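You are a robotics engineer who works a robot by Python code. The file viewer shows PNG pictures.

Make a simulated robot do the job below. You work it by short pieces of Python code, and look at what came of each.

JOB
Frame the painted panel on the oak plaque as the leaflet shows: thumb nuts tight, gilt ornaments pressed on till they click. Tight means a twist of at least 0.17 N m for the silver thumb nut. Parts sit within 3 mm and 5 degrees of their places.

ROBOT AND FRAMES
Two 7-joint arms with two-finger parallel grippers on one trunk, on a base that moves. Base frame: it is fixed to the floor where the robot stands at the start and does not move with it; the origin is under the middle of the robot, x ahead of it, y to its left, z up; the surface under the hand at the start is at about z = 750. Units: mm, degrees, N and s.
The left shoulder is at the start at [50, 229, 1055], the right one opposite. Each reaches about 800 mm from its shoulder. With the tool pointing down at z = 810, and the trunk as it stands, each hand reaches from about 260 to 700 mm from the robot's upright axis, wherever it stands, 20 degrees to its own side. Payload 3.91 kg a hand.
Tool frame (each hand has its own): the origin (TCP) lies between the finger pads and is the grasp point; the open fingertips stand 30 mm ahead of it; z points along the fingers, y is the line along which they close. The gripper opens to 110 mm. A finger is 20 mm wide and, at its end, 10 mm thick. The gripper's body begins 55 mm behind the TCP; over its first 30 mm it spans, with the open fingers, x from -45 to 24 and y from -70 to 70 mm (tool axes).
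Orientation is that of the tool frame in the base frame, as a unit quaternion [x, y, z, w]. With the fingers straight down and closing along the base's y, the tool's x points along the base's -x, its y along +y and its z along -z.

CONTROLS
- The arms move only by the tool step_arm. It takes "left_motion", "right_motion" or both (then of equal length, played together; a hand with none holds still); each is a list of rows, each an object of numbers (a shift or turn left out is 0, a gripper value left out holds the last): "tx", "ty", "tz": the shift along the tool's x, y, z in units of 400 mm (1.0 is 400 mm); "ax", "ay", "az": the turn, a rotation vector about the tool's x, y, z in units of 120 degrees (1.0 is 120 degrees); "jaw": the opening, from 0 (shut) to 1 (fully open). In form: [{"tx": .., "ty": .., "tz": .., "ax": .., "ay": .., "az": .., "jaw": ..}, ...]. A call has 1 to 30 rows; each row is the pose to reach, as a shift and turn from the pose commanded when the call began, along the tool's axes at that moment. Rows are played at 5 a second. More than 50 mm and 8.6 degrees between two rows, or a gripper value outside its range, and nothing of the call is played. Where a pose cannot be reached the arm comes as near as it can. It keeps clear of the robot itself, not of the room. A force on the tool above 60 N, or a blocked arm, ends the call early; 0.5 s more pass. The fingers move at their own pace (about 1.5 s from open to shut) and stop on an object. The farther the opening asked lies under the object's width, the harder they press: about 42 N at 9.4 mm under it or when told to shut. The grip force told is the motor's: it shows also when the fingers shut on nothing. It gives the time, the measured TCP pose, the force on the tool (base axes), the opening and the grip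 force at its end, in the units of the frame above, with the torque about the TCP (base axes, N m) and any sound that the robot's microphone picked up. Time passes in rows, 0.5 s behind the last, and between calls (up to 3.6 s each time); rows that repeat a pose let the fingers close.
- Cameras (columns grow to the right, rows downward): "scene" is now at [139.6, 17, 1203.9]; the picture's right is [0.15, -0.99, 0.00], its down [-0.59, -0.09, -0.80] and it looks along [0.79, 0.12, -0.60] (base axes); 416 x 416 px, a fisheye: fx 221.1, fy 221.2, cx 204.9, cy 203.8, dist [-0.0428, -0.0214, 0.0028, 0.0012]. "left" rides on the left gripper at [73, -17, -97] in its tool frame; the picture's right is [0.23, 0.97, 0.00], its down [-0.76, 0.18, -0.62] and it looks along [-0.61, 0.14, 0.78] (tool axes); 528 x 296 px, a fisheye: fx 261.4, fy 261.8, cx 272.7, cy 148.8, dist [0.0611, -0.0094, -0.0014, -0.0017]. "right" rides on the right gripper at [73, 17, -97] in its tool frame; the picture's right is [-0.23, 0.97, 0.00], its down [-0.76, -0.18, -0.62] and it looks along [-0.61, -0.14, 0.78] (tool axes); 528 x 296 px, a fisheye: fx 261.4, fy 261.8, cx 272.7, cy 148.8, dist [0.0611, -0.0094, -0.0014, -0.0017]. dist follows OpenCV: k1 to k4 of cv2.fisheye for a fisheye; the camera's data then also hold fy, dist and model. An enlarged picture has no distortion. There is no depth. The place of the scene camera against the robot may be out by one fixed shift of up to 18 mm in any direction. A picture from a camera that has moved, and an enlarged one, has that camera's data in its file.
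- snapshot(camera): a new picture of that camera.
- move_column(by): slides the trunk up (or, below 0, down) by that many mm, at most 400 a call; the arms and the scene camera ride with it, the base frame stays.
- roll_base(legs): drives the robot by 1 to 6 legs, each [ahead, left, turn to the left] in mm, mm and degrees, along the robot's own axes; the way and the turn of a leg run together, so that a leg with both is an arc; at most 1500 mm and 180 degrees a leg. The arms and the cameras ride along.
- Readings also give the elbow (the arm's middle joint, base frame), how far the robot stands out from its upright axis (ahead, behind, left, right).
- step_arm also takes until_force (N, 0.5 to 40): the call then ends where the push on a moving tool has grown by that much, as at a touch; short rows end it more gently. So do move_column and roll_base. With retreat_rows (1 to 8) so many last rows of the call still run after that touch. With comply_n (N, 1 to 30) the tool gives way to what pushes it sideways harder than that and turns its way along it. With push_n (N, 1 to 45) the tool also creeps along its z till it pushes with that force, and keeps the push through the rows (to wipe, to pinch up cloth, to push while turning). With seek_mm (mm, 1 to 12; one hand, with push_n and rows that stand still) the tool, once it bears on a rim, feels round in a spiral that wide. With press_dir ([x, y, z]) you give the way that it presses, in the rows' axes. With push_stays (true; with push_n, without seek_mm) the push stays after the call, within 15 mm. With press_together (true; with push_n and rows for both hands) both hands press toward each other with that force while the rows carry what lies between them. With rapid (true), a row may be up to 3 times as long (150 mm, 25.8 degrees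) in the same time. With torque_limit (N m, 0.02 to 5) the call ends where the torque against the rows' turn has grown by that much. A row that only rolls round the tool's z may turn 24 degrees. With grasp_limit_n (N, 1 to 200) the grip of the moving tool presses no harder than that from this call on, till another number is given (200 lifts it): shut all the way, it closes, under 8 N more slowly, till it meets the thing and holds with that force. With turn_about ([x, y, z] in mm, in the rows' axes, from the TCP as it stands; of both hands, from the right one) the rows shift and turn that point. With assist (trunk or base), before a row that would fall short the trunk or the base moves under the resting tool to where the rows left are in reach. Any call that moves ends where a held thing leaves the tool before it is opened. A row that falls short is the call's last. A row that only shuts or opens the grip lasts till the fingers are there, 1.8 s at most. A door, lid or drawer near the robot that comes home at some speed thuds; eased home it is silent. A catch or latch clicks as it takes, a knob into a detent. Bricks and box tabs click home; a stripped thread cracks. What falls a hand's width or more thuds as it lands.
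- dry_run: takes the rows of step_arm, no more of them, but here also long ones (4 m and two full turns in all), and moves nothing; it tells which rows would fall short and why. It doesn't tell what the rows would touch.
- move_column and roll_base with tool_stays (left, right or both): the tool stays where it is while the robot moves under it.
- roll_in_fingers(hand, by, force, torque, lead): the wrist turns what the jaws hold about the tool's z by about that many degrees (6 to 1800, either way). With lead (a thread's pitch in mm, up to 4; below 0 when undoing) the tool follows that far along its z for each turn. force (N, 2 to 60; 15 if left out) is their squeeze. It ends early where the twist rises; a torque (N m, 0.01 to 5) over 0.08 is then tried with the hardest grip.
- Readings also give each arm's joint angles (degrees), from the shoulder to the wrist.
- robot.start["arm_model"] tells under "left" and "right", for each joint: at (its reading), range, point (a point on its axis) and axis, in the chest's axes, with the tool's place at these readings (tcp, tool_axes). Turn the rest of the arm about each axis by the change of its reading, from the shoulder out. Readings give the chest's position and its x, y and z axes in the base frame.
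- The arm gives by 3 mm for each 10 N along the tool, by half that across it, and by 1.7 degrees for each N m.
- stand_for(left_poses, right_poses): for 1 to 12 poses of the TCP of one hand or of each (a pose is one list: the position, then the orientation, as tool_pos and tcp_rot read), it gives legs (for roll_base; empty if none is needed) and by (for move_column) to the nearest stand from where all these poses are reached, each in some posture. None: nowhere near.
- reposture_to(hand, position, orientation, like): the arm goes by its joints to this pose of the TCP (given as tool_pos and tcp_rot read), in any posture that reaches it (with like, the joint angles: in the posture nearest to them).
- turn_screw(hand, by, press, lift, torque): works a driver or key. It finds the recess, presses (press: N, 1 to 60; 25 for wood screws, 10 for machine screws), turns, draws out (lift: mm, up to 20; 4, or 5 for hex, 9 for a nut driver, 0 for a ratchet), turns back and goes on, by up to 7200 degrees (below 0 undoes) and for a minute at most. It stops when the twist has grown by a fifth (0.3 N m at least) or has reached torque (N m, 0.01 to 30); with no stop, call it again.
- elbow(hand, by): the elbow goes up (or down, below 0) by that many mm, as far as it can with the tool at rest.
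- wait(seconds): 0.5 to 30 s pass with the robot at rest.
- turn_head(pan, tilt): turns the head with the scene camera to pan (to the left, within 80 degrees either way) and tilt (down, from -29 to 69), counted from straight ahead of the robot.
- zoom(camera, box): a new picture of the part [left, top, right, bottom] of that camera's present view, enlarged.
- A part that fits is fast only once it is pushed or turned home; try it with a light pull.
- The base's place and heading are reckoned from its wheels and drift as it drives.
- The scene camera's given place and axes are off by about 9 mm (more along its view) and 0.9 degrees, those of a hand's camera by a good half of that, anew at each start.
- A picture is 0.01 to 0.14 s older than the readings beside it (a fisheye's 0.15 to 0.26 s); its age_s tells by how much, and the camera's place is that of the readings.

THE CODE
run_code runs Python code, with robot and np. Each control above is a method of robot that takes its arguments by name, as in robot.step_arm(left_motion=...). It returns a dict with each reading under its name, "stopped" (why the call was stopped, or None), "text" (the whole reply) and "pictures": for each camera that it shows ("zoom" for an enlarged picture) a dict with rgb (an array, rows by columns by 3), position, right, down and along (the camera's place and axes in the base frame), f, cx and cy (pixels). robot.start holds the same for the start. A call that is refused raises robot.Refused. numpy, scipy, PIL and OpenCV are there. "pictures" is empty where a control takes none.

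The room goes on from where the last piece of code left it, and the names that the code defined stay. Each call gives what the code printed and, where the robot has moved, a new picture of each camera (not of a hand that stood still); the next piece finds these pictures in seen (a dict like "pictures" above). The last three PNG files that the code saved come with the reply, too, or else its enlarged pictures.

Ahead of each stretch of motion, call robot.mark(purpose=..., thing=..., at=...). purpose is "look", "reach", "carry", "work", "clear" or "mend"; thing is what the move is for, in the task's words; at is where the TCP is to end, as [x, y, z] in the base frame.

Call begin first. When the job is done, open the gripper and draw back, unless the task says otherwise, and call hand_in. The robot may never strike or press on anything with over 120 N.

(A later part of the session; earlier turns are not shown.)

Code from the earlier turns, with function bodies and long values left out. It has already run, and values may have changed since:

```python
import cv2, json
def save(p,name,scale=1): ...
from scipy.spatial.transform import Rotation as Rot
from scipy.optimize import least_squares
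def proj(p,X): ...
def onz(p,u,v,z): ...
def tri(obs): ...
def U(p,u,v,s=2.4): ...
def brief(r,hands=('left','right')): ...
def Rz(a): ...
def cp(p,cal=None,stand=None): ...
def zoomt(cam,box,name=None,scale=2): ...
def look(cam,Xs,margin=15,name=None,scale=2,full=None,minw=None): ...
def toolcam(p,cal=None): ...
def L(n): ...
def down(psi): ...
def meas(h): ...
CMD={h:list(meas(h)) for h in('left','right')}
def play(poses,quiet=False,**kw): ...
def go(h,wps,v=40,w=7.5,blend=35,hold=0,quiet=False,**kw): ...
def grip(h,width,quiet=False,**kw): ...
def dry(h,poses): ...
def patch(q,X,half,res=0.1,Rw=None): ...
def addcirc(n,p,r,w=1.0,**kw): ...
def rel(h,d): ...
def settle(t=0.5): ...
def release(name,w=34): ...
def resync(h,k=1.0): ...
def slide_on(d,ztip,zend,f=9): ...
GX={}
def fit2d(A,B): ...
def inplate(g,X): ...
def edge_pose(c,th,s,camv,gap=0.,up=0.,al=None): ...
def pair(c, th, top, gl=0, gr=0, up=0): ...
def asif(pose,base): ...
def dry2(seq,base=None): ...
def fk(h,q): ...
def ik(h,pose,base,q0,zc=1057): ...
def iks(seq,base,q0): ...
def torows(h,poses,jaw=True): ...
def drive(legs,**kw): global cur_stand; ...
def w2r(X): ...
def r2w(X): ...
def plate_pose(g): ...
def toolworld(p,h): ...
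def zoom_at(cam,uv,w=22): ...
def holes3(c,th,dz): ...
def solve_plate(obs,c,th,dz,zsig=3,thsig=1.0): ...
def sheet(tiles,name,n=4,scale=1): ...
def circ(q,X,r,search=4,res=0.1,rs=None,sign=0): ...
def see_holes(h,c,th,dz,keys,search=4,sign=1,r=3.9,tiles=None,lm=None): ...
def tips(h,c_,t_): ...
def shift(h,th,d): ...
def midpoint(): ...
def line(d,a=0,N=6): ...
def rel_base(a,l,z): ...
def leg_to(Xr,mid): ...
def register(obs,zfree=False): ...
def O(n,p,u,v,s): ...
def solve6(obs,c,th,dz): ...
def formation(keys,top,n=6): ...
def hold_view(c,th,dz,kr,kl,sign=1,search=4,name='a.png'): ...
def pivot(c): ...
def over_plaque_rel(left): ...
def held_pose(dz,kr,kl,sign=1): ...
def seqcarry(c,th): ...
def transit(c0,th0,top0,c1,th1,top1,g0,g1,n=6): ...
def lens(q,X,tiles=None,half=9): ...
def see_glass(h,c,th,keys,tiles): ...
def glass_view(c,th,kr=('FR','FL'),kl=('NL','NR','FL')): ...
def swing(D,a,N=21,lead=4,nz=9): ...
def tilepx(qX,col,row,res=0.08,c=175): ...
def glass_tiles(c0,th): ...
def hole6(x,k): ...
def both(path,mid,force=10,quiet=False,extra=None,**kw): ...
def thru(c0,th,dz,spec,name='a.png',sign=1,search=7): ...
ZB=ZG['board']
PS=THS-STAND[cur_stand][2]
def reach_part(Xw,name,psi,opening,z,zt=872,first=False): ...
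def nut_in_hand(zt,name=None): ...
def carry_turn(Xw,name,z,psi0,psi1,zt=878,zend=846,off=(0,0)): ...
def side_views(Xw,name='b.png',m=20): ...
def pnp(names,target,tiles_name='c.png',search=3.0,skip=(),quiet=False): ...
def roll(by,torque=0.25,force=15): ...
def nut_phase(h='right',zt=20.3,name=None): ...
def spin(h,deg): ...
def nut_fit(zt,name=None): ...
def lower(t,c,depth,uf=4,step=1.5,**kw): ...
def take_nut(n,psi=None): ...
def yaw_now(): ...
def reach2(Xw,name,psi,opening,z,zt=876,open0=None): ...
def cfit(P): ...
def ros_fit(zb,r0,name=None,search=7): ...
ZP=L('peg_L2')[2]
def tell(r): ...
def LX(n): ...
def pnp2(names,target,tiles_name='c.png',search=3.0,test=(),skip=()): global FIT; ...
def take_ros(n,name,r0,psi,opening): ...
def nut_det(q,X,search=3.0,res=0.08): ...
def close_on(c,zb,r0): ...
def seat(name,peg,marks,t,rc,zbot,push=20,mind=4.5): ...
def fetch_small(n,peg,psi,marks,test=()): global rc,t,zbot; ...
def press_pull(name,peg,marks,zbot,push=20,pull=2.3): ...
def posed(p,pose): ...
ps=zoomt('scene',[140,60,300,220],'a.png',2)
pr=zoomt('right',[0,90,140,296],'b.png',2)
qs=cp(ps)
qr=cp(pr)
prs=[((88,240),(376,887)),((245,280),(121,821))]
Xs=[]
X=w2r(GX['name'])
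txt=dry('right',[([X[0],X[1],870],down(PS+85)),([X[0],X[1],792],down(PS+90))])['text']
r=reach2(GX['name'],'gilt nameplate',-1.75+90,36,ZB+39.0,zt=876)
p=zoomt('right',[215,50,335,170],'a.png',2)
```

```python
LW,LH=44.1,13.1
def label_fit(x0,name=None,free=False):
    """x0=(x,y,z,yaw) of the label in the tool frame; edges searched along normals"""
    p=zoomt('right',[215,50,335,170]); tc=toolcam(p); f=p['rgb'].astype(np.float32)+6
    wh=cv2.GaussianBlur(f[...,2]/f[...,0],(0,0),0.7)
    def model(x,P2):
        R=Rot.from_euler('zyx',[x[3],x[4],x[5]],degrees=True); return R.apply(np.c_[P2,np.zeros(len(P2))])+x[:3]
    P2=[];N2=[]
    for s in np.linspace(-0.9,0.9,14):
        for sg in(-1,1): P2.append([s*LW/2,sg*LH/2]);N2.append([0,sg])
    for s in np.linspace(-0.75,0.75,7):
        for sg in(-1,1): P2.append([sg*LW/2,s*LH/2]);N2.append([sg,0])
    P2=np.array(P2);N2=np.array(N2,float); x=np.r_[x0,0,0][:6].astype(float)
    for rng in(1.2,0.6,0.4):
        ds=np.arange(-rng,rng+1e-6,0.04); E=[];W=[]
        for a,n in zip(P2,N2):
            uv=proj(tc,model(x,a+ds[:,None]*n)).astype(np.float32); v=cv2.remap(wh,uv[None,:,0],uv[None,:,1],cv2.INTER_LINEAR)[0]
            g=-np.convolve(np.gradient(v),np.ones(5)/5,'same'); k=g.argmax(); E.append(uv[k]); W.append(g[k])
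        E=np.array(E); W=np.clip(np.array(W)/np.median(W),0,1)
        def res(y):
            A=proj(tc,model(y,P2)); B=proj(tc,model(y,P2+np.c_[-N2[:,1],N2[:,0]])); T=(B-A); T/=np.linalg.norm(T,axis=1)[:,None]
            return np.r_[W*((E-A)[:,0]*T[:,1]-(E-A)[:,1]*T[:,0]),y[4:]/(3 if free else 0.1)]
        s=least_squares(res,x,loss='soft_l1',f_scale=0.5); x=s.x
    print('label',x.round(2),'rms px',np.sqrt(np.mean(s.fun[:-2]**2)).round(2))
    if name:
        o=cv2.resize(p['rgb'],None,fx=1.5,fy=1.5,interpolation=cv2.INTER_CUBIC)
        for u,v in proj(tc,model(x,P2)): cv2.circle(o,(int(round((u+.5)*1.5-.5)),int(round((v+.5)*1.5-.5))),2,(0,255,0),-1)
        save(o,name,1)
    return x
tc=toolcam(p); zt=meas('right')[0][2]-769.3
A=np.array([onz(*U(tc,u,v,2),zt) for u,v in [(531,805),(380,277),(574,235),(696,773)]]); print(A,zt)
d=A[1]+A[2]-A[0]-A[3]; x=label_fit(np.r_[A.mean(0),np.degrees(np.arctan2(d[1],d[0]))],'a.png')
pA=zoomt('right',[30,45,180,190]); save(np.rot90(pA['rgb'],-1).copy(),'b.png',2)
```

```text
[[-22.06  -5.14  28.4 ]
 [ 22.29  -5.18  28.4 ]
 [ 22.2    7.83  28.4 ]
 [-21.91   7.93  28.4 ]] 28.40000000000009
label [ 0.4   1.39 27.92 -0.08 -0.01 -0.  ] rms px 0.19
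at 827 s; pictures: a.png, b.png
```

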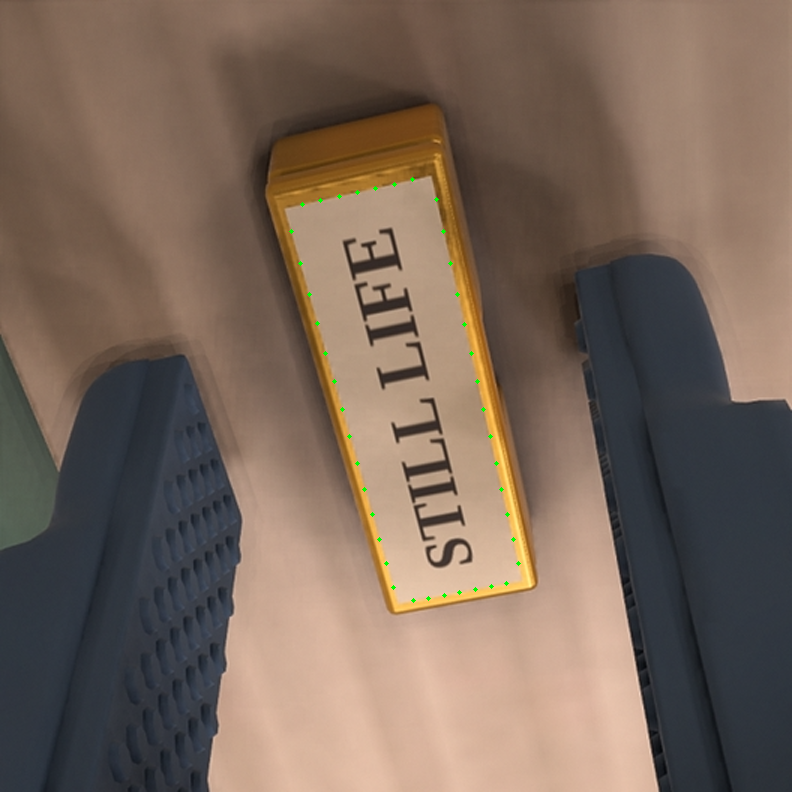

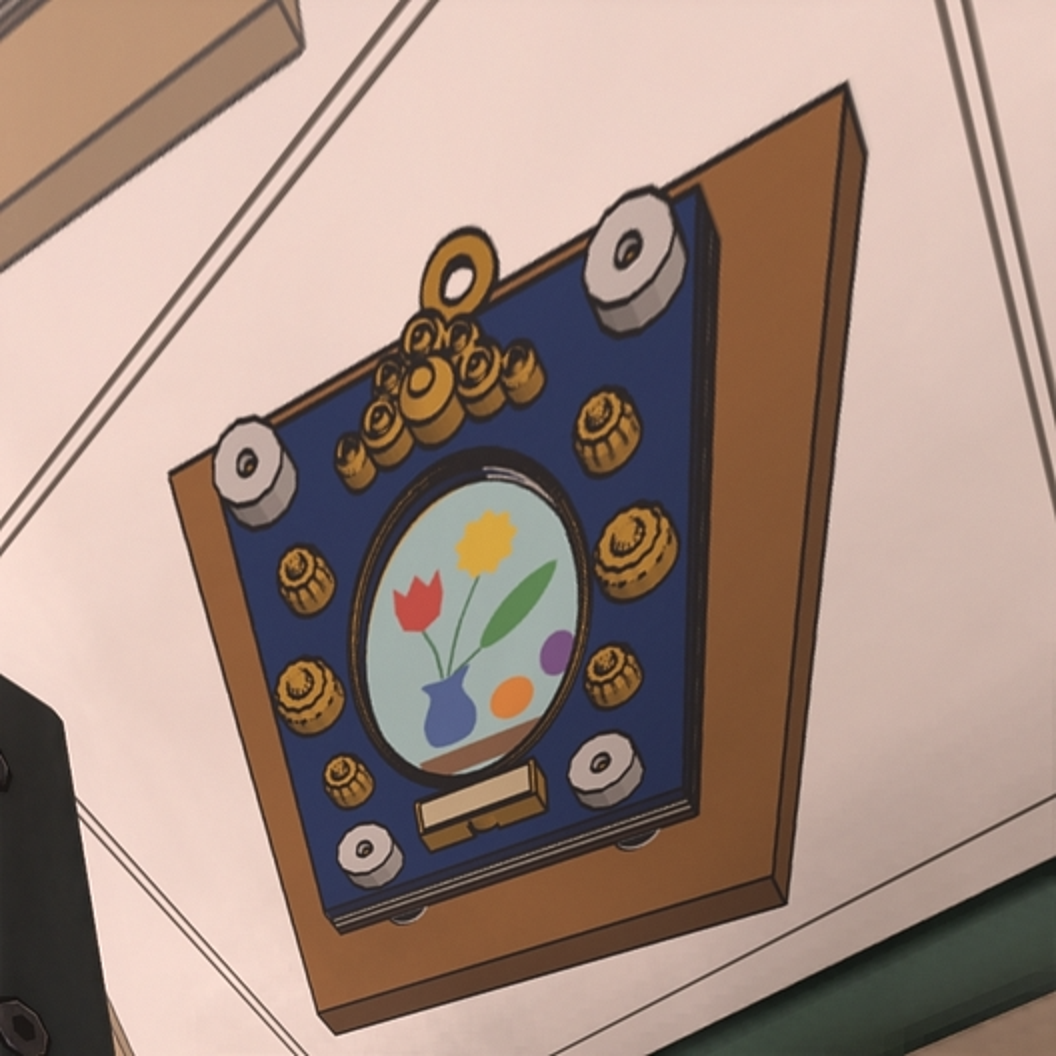

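```python
P=rel('right',[0.3,1.4,4.5])
r=play({'right':[(P,CMD['right'][1],23/110)]},quiet=True)
r=grip('right',0,quiet=True); r=settle(); brief(r,['right'])
x=label_fit([0.1,0,23.4,0],'a.png'); x=label_fit(x[:4],'a.png',free=True)
```

```text
t=828.6 stopped=None
 right: pos [910.5, 52.0, 791.4] q [-0.696, 0.718, 0.003, 0.002] F [0.3, -0.6, -0.3] M [0.0, 0.0, -0.02] w 15.3 gf 41.9 J [80.6, 3.6, -74.4, 16.9, 73.3, -85.2, -77.1]
 base [264.4, 248.1, -1.4] chest [263.2, 250.2, 1057.6]
label [-0.03 -0.17 22.62 -0.18 -0.   -0.  ] rms px 0.18
label [-0.04 -0.18 22.64 -0.16 -0.02 -0.2 ] rms px 0.17
at 829 s; pictures: scene, right, a.png
```

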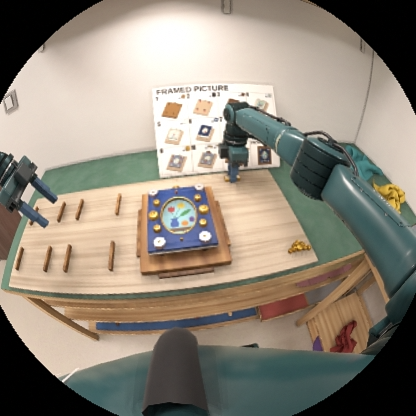

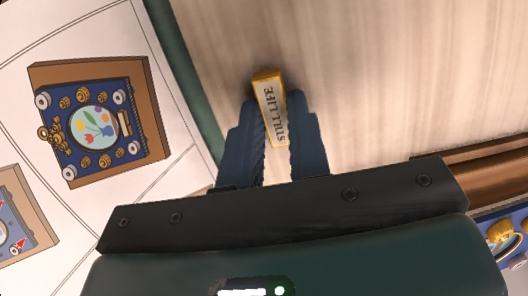

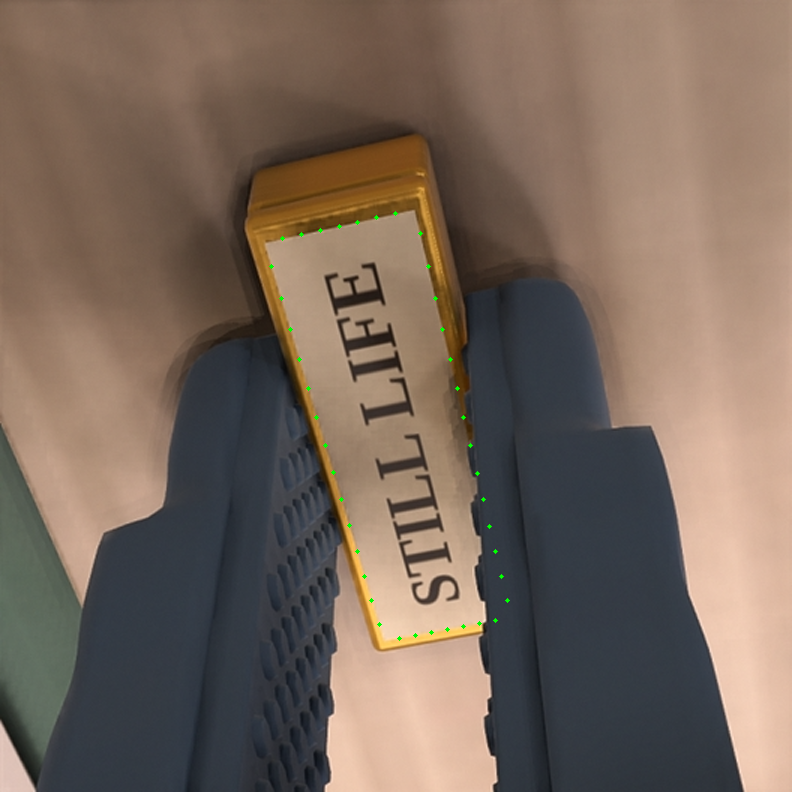

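```python
zbot=33.9; rc=np.array([0.0,-0.15]); PSI=88.6
r=carry_turn(L('peg_B'),'gilt nameplate',ZP+zbot+5.5,88.25,PSI,zt=876,off=rc,zend=843)
t,obs=pnp2(['N_NR','N_NL','peg_T','N_FR'],'peg_B',test=['N_FL'])
x=label_fit(x[:4],'a.png',free=True)
```

```text
t=832.1 stopped=None
 right: pos [672.7, 234.3, 856.8] q [-0.7, 0.714, 0.0, -0.002] F [0.1, 0.0, 0.7] M [0.0, 0.0, 0.05] w 15.3 gf 42.1 J [79.7, 16.0, -80.8, 99.2, 81.3, -98.0, -8.6]
 base [264.4, 248.1, -1.4] chest [260.9, 250.1, 1060.1]
N_NR [ 0.08 -1.44] 3.02 | N_NL [-0.48 -1.36] 1.17 | peg_T [ 0.06 -1.26] 1.73 | N_FR [ 0.4  -1.52] 2.0 | N_FL [ 0.4  -0.96] 1.85 | 
fit [-0.04 -1.47  0.3  -0.08  0.02  0.02] res [ 0.08 -0.05 -0.29 -0.06  0.13  0.09]
  test N_FL [0.26 0.36] view [1.22 0.91]
target in tool [ 0.94 -2.29 39.65]
label [-0.69 -0.43 23.13  0.36 -2.37  0.56] rms px 0.84
at 832 s; pictures: scene, right, c.png, a.png
```

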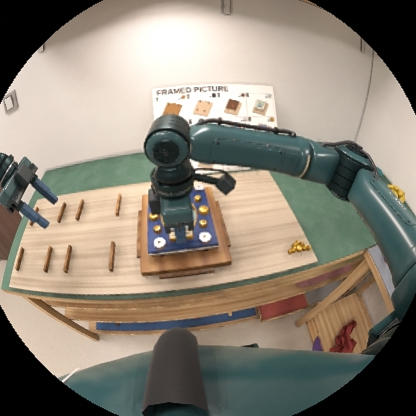

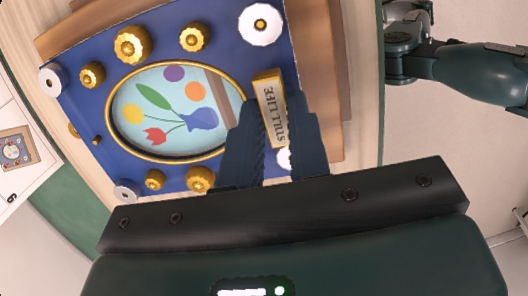

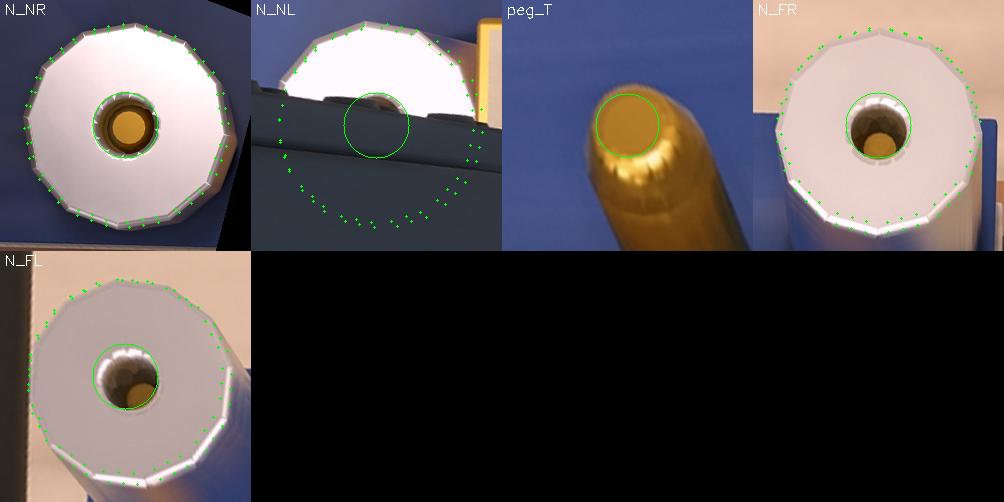

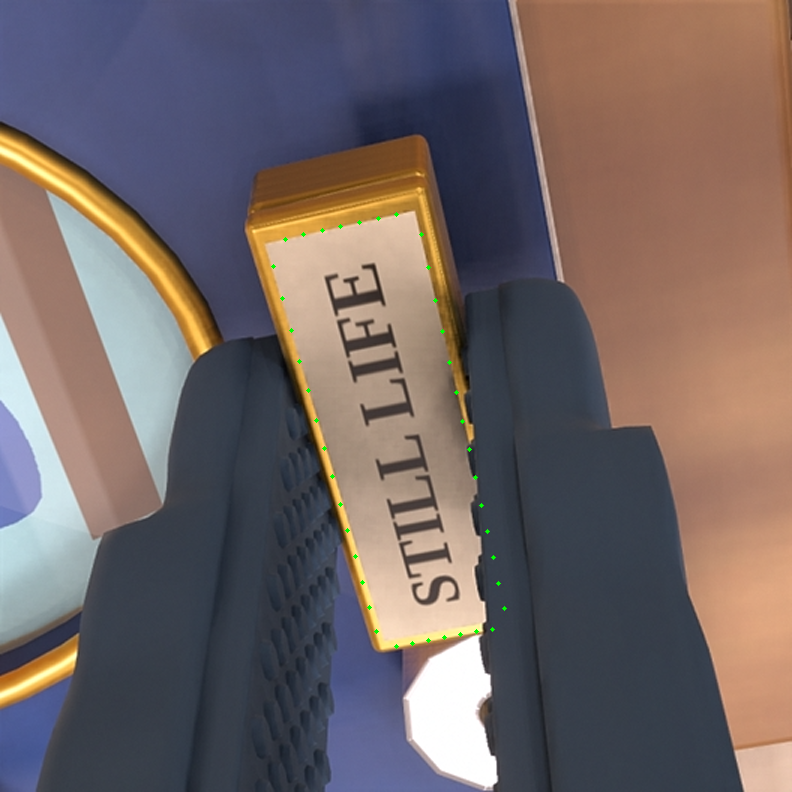

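```python
ok,t=seat('gilt nameplate','peg_B',['N_NR','peg_T','N_FR'],t,np.array([-0.1,-0.15]),zbot); print(ok)
p=zoomt('right',[215,50,335,170],'a.png',1.5)
```

```text
t=835.4 stopped=None
 right: pos [675.2, 233.6, 844.0] q [-0.7, 0.714, 0.0, -0.002] F [0.4, 0.7, -0.3] M [0.01, 0.05, -0.02] w 15.3 gf 42.1 J [78.6, 16.2, -81.6, 98.7, 80.0, -96.9, -9.2]
 base [264.4, 248.1, -1.4] chest [260.9, 250.1, 1060.1]
N_NR [ 0.64 -1.76] 2.87 | peg_T [ 0.18 -1.68] 1.73 | N_FR [ 0.64 -1.76] 1.89 | 
fit [ 0.53 -1.75 -0.01 -0.11  0.03  0.03] res [ 0.09 -0.05 -0.33 -0.02  0.14  0.07]
target in tool [ 0.58 -0.31 27.17]
stop: None | depth on the peg 6.73 [0.21, 0.35, -0.12]
time_s: 837.1
right_tool_pos: [674.3, 234.4, 842.4]
right_force: [-2.3, -1.7, 19.8]
right_mean force: [-1.53, -0.91, 16.76]
right_moment: [0.14, 0.12, -0.04]
right_gripper_width: 15.3
right_finger_force: 41.5
right joints allow a turn about the tool's z of: [180.0, -160.0]
heard: snap
eased 1.85
up 1.26 -0.07
up 0.68 -4.32
[]
t=839.6 stopped=None
 right: pos [674.5, 234.2, 842.5] q [-0.7, 0.714, 0.001, 0.001] F [-2.1, 2.7, -3.8] M [0.2, -0.15, -0.04] w 15.3 gf 42.2 J [78.2, 16.4, -81.5, 98.9, 79.7, -96.5, -9.4]
 base [264.4, 248.1, -1.4] chest [262.5, 250.3, 1059.8]
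 right joints allow a turn about the tool's z of: [180.0, -160.0]
N_NR [-0.16 -1.2 ] 2.88 | peg_T [-0.3  -1.14] 1.7 | N_FR [ 0.24 -1.2 ] 1.87 | 
fit [-0.25 -1.23  0.17 -0.14  0.02  0.03] res [ 0.04 -0.04 -0.24  0.05  0.14 -0.  ]
target in tool [ 0.83 -0.17 25.48]
pull -4.32 depth on the peg 8.42
True
at 840 s; pictures: scene, right, c.png, a.png
```

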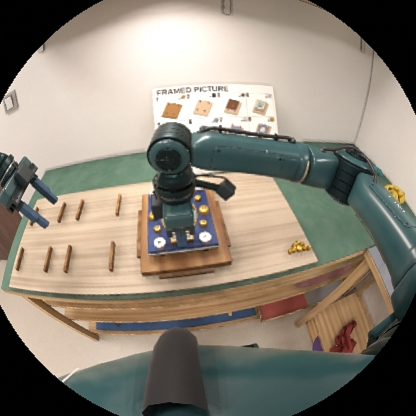

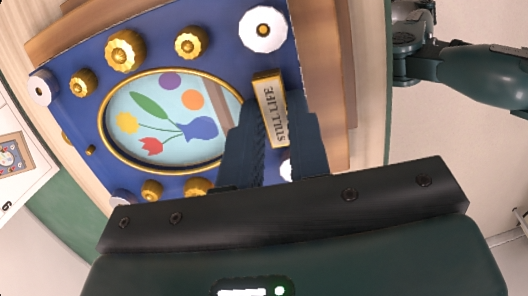

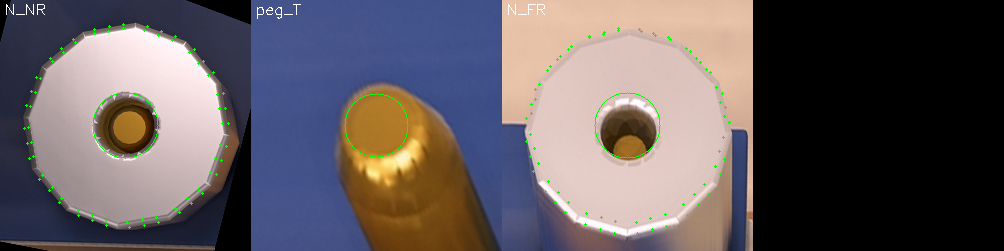

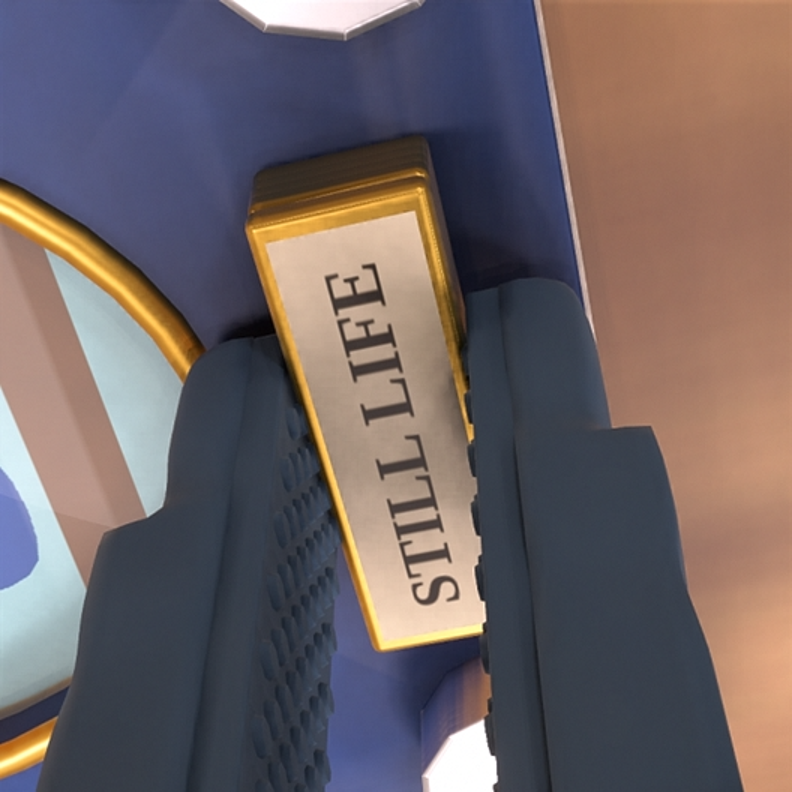

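```python
GX['crestG']=r2w(np.array([629.7,-41.55,769])); X=w2r(GX['crestG'])
txt=dry('right',[([X[0],X[1],870],down(85)),([X[0],X[1],791],down(84.9))])['text']
assert 'every row is in reach' in txt
r=release('gilt nameplate',24); resync('right'); print([l for l in r['text'].split('\n') if l.startswith('heard')])
r=reach2(GX['crestG'],'gilt crest',84.9,48,ZB+38.0,zt=874)
p=zoomt('right',[205,35,345,175],'a.png',2); pc2=p; pc2_pose=meas('right')
tc=toolcam(p); im,d=patch(tc,np.array([0,0,meas('right')[0][2]-769]),40,0.08); save(im,'b.png',1)
```

```text
every row is in reach
[]
t=844.0 stopped=None
 right: pos [629.3, -40.6, 800.3] q [-0.676, 0.737, -0.003, -0.001] F [0.4, 0.0, 0.1] M [0.0, -0.01, -0.04] w 47.7 gf 0.0 J [67.3, 67.2, -77.2, 120.7, 78.2, -87.7, -33.9]
 base [264.4, 248.1, -1.4] chest [261.6, 250.5, 1058.2]
at 844 s; pictures: scene, right, a.png, b.png
```

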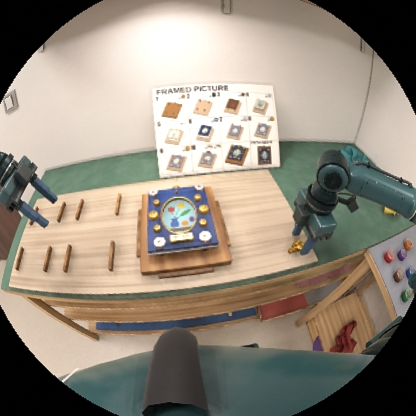

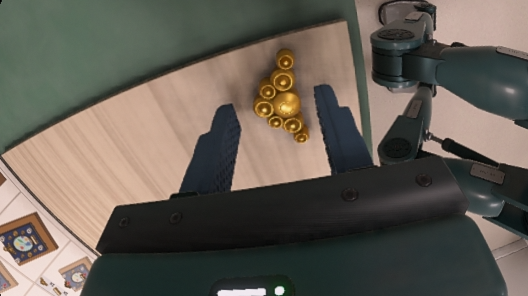

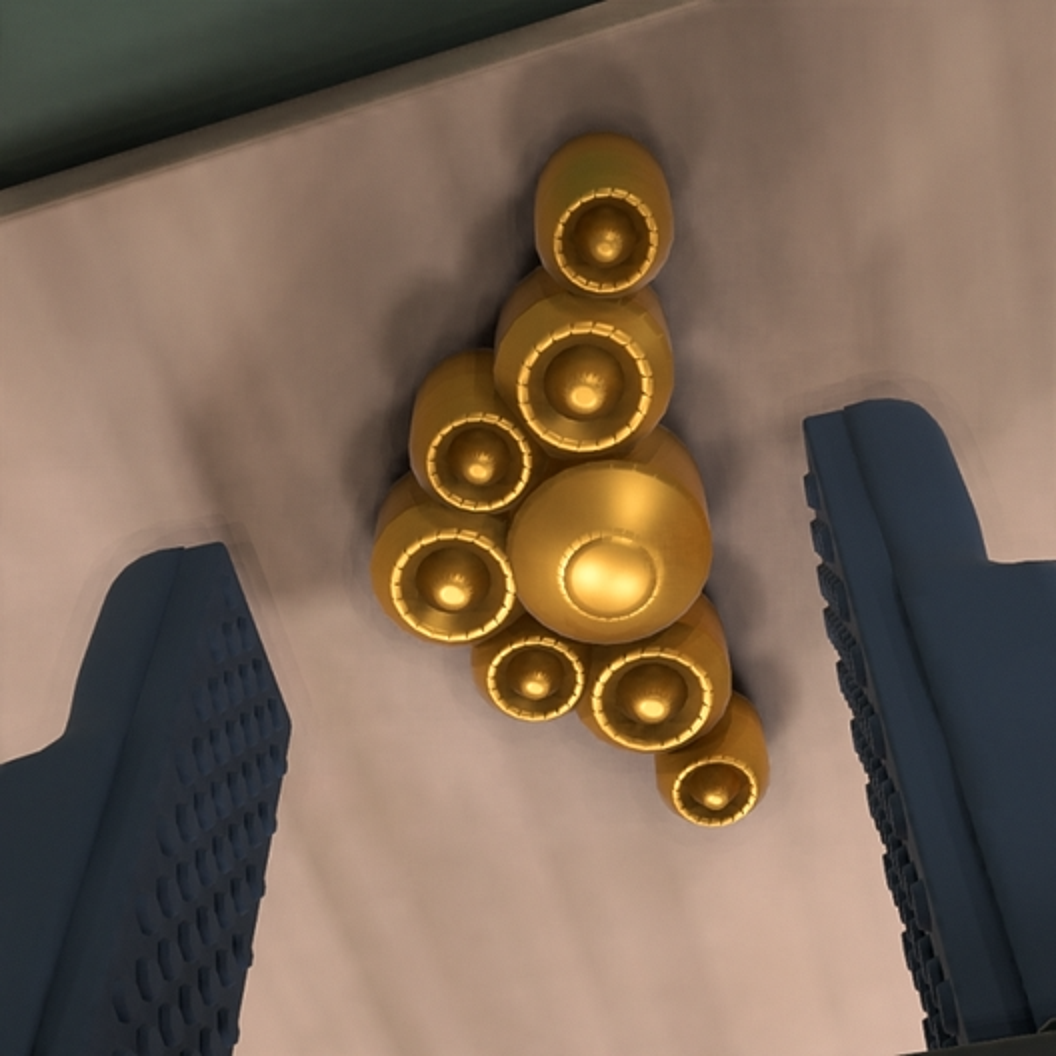

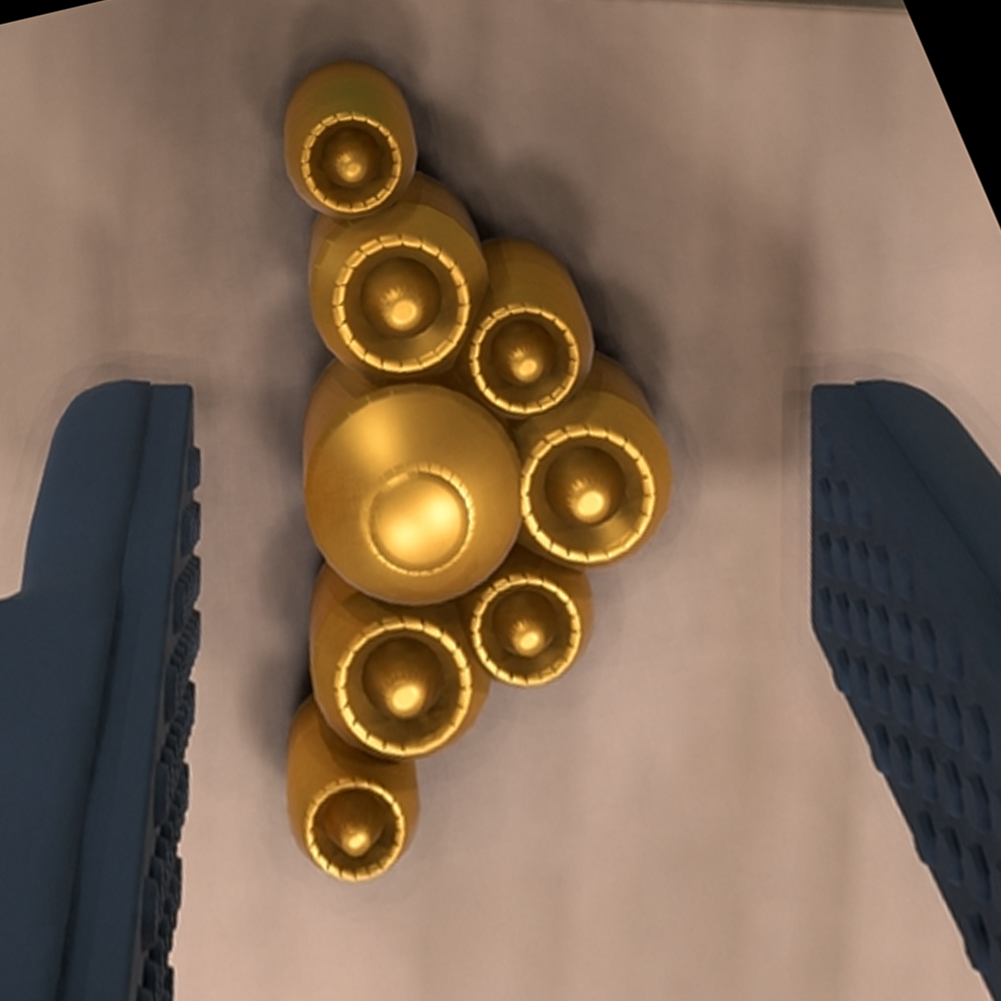

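```python
RING={'eR':(27,5,3.9),'eL':(-27,5,3.9),'iR':(15.4,0.9,5.3),'iL':(-15.4,0.9,5.3),'sR':(10.8,-9,4.25),'sL':(-10.8,-9,4.25),'ap':(0,-14,5.3)}
def ring_det(tc,X,r,search=1.5,res=0.06):
    im,d=patch(tc,np.array(X),r+search+1.2,res); g=cv2.GaussianBlur(np.sqrt(im.astype(np.float32).mean(2)+4),(0,0),1.5)
    ridge=g-cv2.GaussianBlur(g,(0,0),7); c=len(d)//2; m=int(search/res); best=None
    for rr in np.arange(r-0.3,r+0.31,0.06):
        A=np.zeros((2*m+1,2*m+1),np.float32)
        for a in np.linspace(0,2*np.pi,72,endpoint=False):
            ox=int(round(rr/res*np.cos(a)));oy=int(round(rr/res*np.sin(a))); A+=np.clip(ridge[c+oy-m:c+oy+m+1,c+ox-m:c+ox+m+1],-1,1.2)
        A=cv2.GaussianBlur(A,(0,0),1)/72; i,j=np.unravel_index(A.argmax(),A.shape)
        if best is None or A[i,j]>best[2]: best=(np.array([X[0]+d[c+i-m],X[1]+d[c+j-m],X[2]]),rr,A[i,j])
    return best
def crest_meas(zt,c0,name=None,p=None,search=2.0):
    p=p or zoomt('right',[205,35,345,175]); tc=toolcam(p); out={}
    im,d=patch(tc,np.array([0,0,zt]),38,0.1); im=im.copy(); c=len(d)//2
    for k,(x,y,r) in RING.items():
        Y,rr,s=ring_det(tc,[c0[0]+x,c0[1]+y,zt],r,search); out[k]=(Y,rr,s); print(k,Y[:2].round(2),round(rr,2),round(float(s),2),end=' | ')
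        cv2.circle(im,(int(round(c-Y[1]/.1)),int(round(c-Y[0]/.1))),int(round(rr/.1)),(0,255,0),1)
    print()
    for a in 'eis':
        d_=out[a+'R'][0]-out[a+'L'][0]; print(a,'mid',((out[a+'R'][0]+out[a+'L'][0])/2).round(2),'len',np.linalg.norm(d_).round(2),'yaw',np.degrees(np.arctan2(d_[1],d_[0])).round(2))
    if name: save(im,name,1)
    return out
o2=crest_meas(meas('right')[0][2]-769,(0.35,7.0),'b.png',p=pc2)
P=rel('right',[0.0,0.6,9.0])
r=go('right',[(P,spin('right',0.3),37)],v=30,quiet=True); brief(r,['right'])
r=grip('right',0,quiet=True); r=settle(); brief(r,['right'])
o3=crest_meas(meas('right')[0][2]-769,(0.0,6.3),'a.png',search=2.5)
```

```text
eR [26.96 11.91] 3.72 1.18 | eL [-26.5   11.61] 3.72 1.15 | iR [15.6   7.81] 5.06 1.17 | iL [-15.02   7.69] 5.12 1.19 | sR [11.21 -2.  ] 4.07 1.19 | sL [-10.51  -2.12] 4.07 1.19 | ap [ 0.38 -7.03] 5.06 1.19 | 
e mid [ 0.23 11.76 31.3 ] len 53.46 yaw 0.32
i mid [ 0.29  7.75 31.3 ] len 30.62 yaw 0.22
s mid [ 0.35 -2.06 31.3 ] len 21.72 yaw 0.32
t=844.7 stopped=None
 right: pos [630.0, -42.4, 793.7] q [-0.673, 0.74, -0.003, -0.003] F [-0.6, 0.0, 1.0] M [0.0, 0.01, -0.01] w 36.7 gf 0.2 J [66.4, 67.1, -77.6, 120.2, 77.2, -86.7, -33.7]
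 base [264.4, 248.1, -1.4] chest [261.6, 250.5, 1058.2]
 right joints allow a turn about the tool's z of: [200.0, -140.0]
t=845.8 stopped=None
 right: pos [630.1, -42.4, 793.8] q [-0.673, 0.74, -0.004, -0.003] F [0.6, 0.4, 0.3] M [0.0, 0.03, -0.04] w 29.3 gf 41.8 J [66.4, 67.1, -77.6, 120.2, 77.2, -86.7, -33.7]
 base [264.4, 248.1, -1.4] chest [261.6, 250.5, 1058.2]
eR [25.59 11.09] 3.78 1.05 | eL [-28.47  11.15] 3.72 0.74 | iR [14.02  7.02] 5.12 1.11 | iL [-16.96   7.2 ] 5.18 1.19 | sR [ 9.51 -2.85] 4.07 1.19 | sL [-12.51  -2.79] 4.07 1.18 | ap [-1.5  -7.76] 5.12 1.19 | 
e mid [-1.44 11.12 24.8 ] len 54.06 yaw -0.06
i mid [-1.47  7.11 24.8 ] len 30.98 yaw -0.33
s mid [-1.5  -2.82 24.8 ] len 22.02 yaw -0.16
at 846 s; pictures: scene, right, b.png, a.png
```

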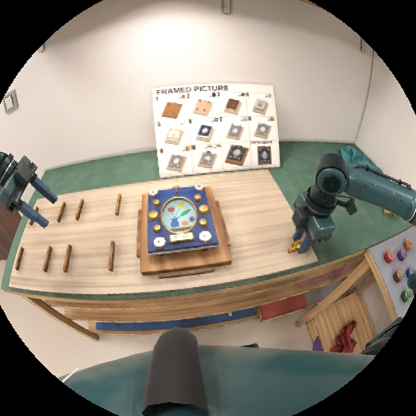

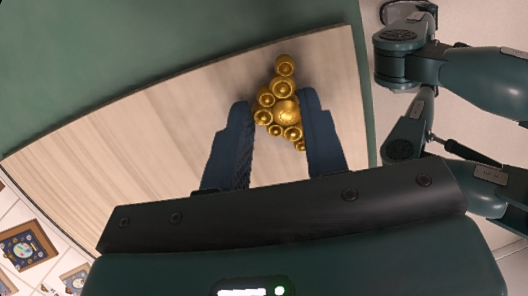

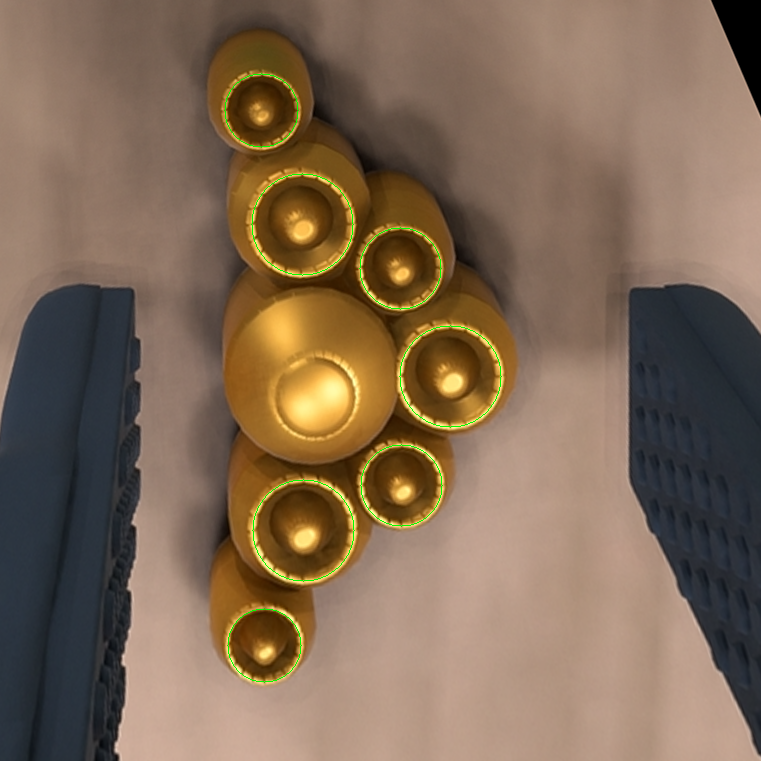

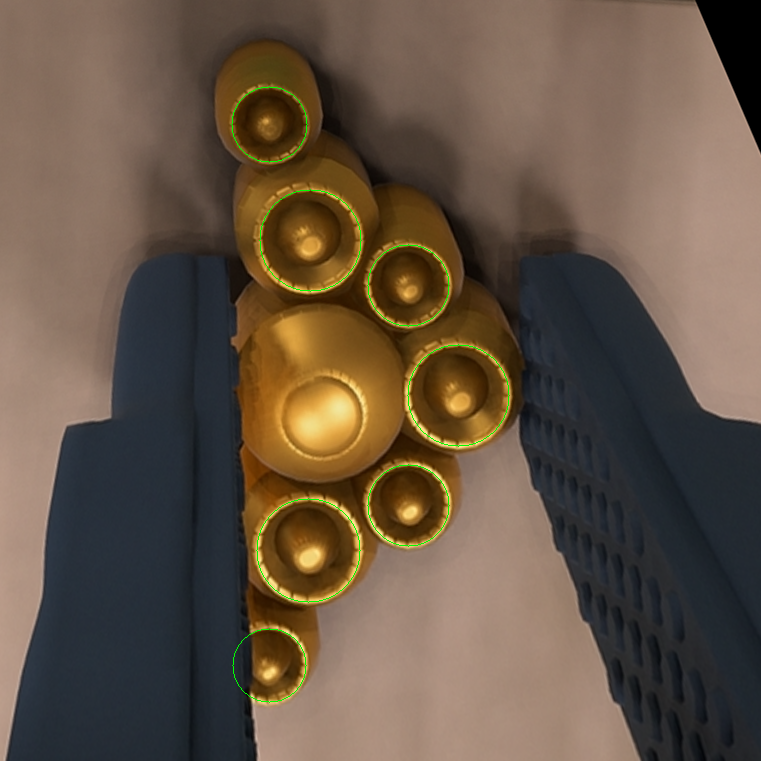

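```python
P=rel('right',[0,0,2.7]); R=CMD['right'][1]
r=play({'right':[(CMD['right'][0],R,35/110)]*2+[(P,R,35/110)]*2},quiet=True)
r=grip('right',0,quiet=True); r=settle(); brief(r,['right'])
zt=meas('right')[0][2]-769
o3=crest_meas(zt,(-1.4,6.1),'a.png',search=2.5)
```

```text
t=848.1 stopped=None
 right: pos [630.5, -43.7, 790.1] q [-0.673, 0.74, -0.002, -0.001] F [-0.5, 0.4, 0.7] M [0.0, 0.0, 0.02] w 29.0 gf 41.8 J [66.0, 67.2, -77.8, 120.2, 76.8, -86.3, -33.6]
 base [264.4, 248.1, -1.4] chest [261.6, 250.5, 1058.2]
eR [25.99 11.07] 3.78 1.04 | eL [-27.83  11.19] 3.72 0.73 | iR [14.42  7.06] 5.12 1.1 | iL [-16.38   7.18] 5.12 1.19 | sR [ 9.97 -2.81] 4.07 1.19 | sL [-11.93  -2.75] 4.07 1.18 | ap [-1.04 -7.72] 5.12 1.19 | 
e mid [-0.92 11.13 21.1 ] len 53.82 yaw -0.13
i mid [-0.98  7.12 21.1 ] len 30.8 yaw -0.22
s mid [-0.98 -2.78 21.1 ] len 21.9 yaw -0.16
at 848 s; pictures: scene, right, a.png
```

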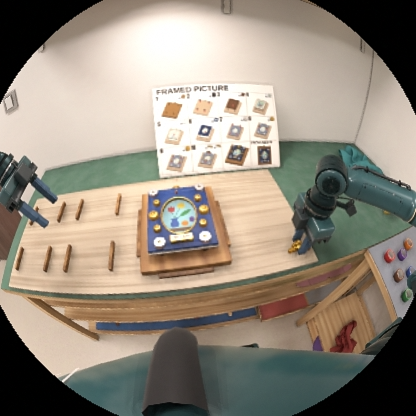

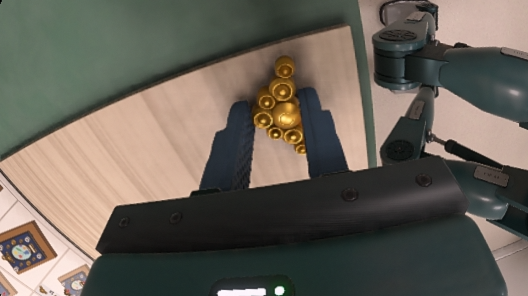

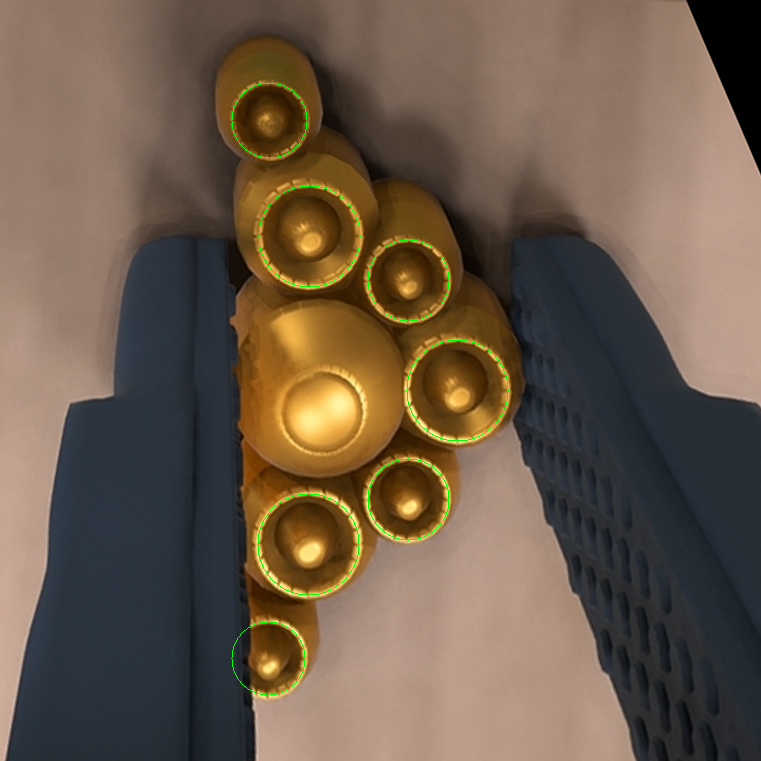

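```python
pl=look('left',[L('peg_T'),L('peg_B'),L('peg_L2'),L('peg_R2')],margin=10,name='a.png',scale=2); ql=cp(pl)
pl2=look('left',[L('peg_T')+[-10,0,-5]],margin=22,name='b.png',scale=2); ql2=cp(pl2)
print(proj(ql2,L('peg_T'))*2, proj(ql2,L('peg_T')-[0,0,8.2])*2, ql2['position'])
for z in (0,2,4): print(z,proj(ql2,L('peg_T')+[-16.5,0.5,-8.2+z])*2)
```

```text
[[598.66 576.57]] [[600.73 510.73]] [695.42 634.06 989.23]
0 [[463.29 488.15]]
2 [[462.54 504.16]]
4 [[461.79 520.23]]
at 848 s; pictures: a.png, b.png
```

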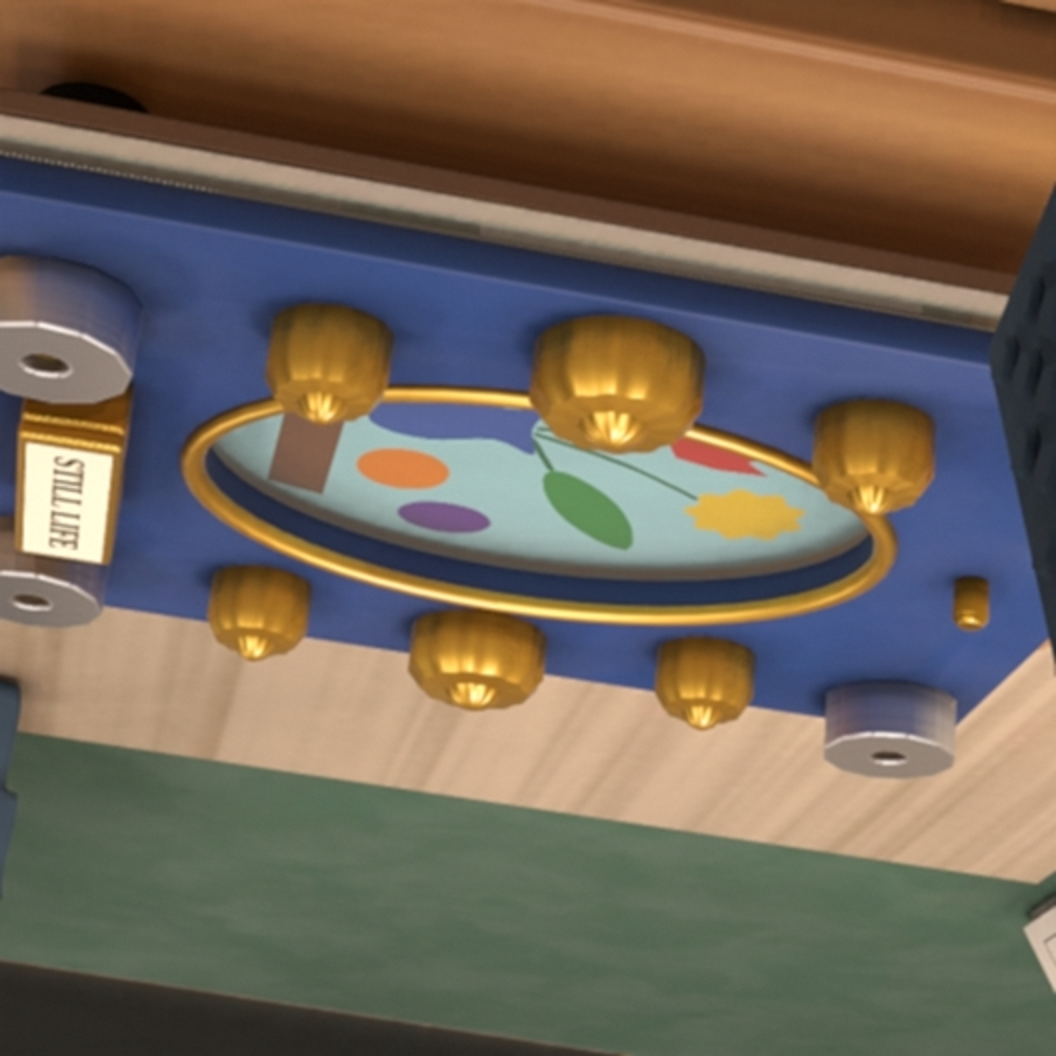

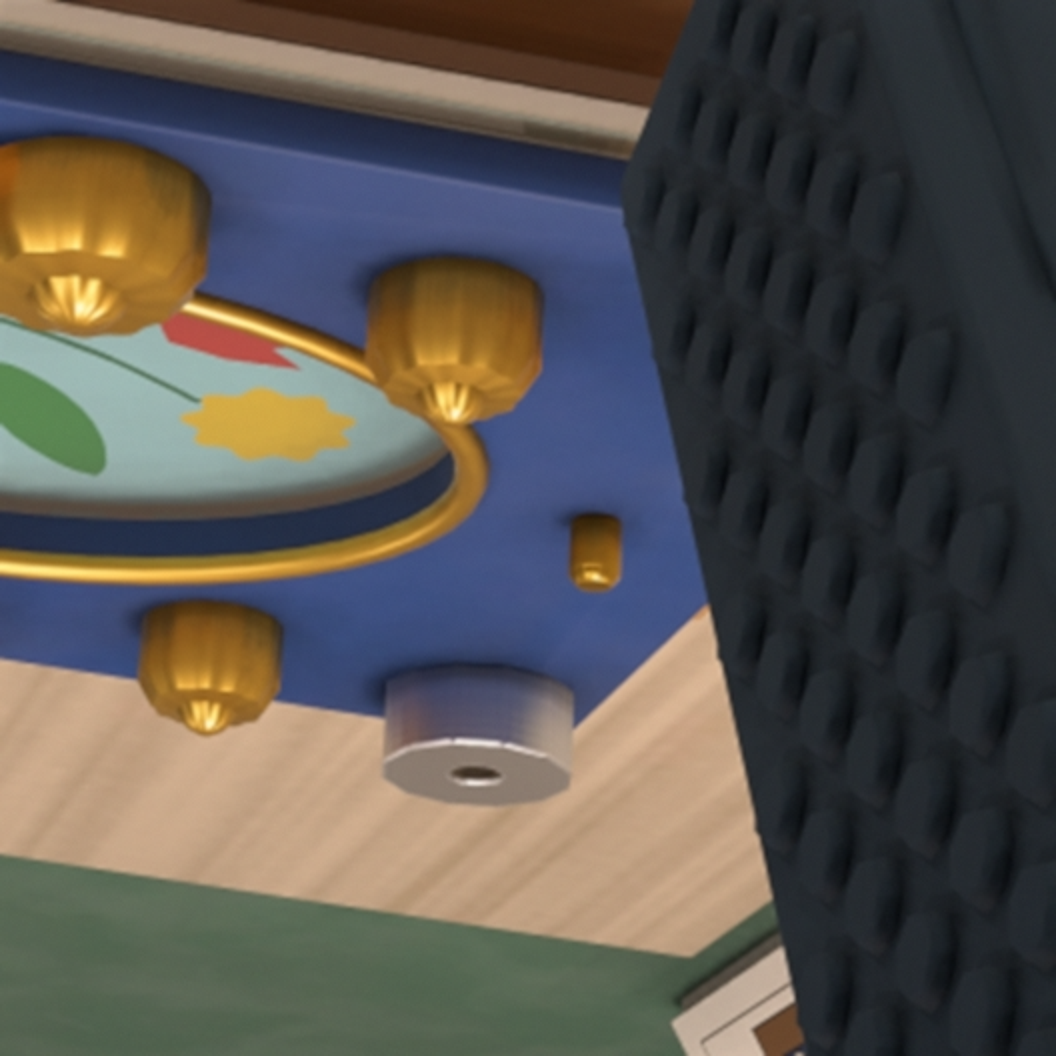

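```python
E=[(196,462),(205,438),(240,415),(272,404),(400,394),(460,395),(520,400),(700,437),(760,456),(805,473),(884,548),(875,572),(840,595),(790,609),(700,617),(600,614),(500,602),(400,581),(300,549),(240,517),(208,488)]
refs=[(L('peg_T'),(971,623)),(LX('N_FR'),(888,757)),(LX('N_NL'),(46,363)),(LX('N_NR'),(30,601))]
Cm=(L('peg_T')+L('peg_B')+L('peg_L2')+L('peg_R2'))/4; Q=Rz(-1.8)
def f(x):
    q=dict(ql); q['position']=ql['position']+x[:3]; r_=[]
    for X,uv in refs: r_+=list(proj(q,X)[0]*2+0.5-uv)
    a=np.linspace(0,2*np.pi,1500); Pm=proj(q,np.c_[x[3]*np.cos(a),x[4]*np.sin(a),0*a]@Q.T+[Cm[0],Cm[1],x[5]])*2+0.5
    for uv in E: r_.append(np.linalg.norm(Pm-uv,axis=1).min())
    return np.r_[r_,x[:3]/2]
s=least_squares(f,[0,0,0,58,42,809],diff_step=None,x_scale=1.0); print(s.x,s.fun.round(1))
```

```text
[ -0.33   1.29  -0.23  56.84  40.64 809.8 ] [ 2.1  1.3  3.  -0.2  1.9  0.6  1.1 -1.1  2.5  0.1  1.8  3.2  0.6  0.9  0.7  2.3  1.9  0.1  0.8  2.1  2.9  2.9  1.6  0.7  0.6  0.9  0.7  2.2  3.7 -0.2  0.6
 -0.1]
at 848 s; pictures: none, as the robot has not moved
```

```python
zbot=32.9; rc=np.array([-1.35,6.1])
r=carry_turn(L('peg_T'),'gilt crest',ZP+zbot+6,yaw_now(),88.5,zt=874,off=rc,zend=842)
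t,obs=pnp2(['N_FR','N_FL','N_NR','N_NL'],'peg_T')
o3=crest_meas(21.7,(-1.35,6.1),'a.png',search=2.5)
```

```text
t=851.8 stopped=None
 right: pos [829.5, 233.3, 852.8] q [-0.698, 0.716, 0.002, -0.002] F [0.6, 0.2, -0.7] M [0.02, -0.01, -0.01] w 29.0 gf 41.8 J [82.6, 1.1, -78.3, 51.6, 77.2, -94.6, -40.8]
 base [264.4, 248.1, -1.4] chest [262.5, 249.9, 1060.0]
N_FR [ 0.4  -1.36] 2.84 | N_FL [ 0.32 -1.2 ] 2.19 | N_NL [ 0.24 -1.36] 2.19 | 
fit [ 0.33 -1.35  0.14 -0.   -0.02  0.03] res [ 0.02  0.02 -0.02 -0.02  0.    0.01]
target in tool [ 3.48  4.67 35.84]
eR [25.74 11.01] 3.78 1.19 | eL [-28.26  11.13] 3.66 0.77 | iR [14.17  7.06] 5.18 1.14 | iL [-16.87   7.3 ] 5.12 1.18 | sR [ 9.66 -2.87] 4.07 1.19 | sL [-12.36  -2.69] 4.07 1.14 | ap [-1.35 -7.72] 5.12 1.14 | 
e mid [-1.26 11.07 21.7 ] len 54.0 yaw -0.13
i mid [-1.35  7.18 21.7 ] len 31.04 yaw -0.44
s mid [-1.35 -2.78 21.7 ] len 22.02 yaw -0.47
at 852 s; pictures: scene, right, c.png, a.png
```

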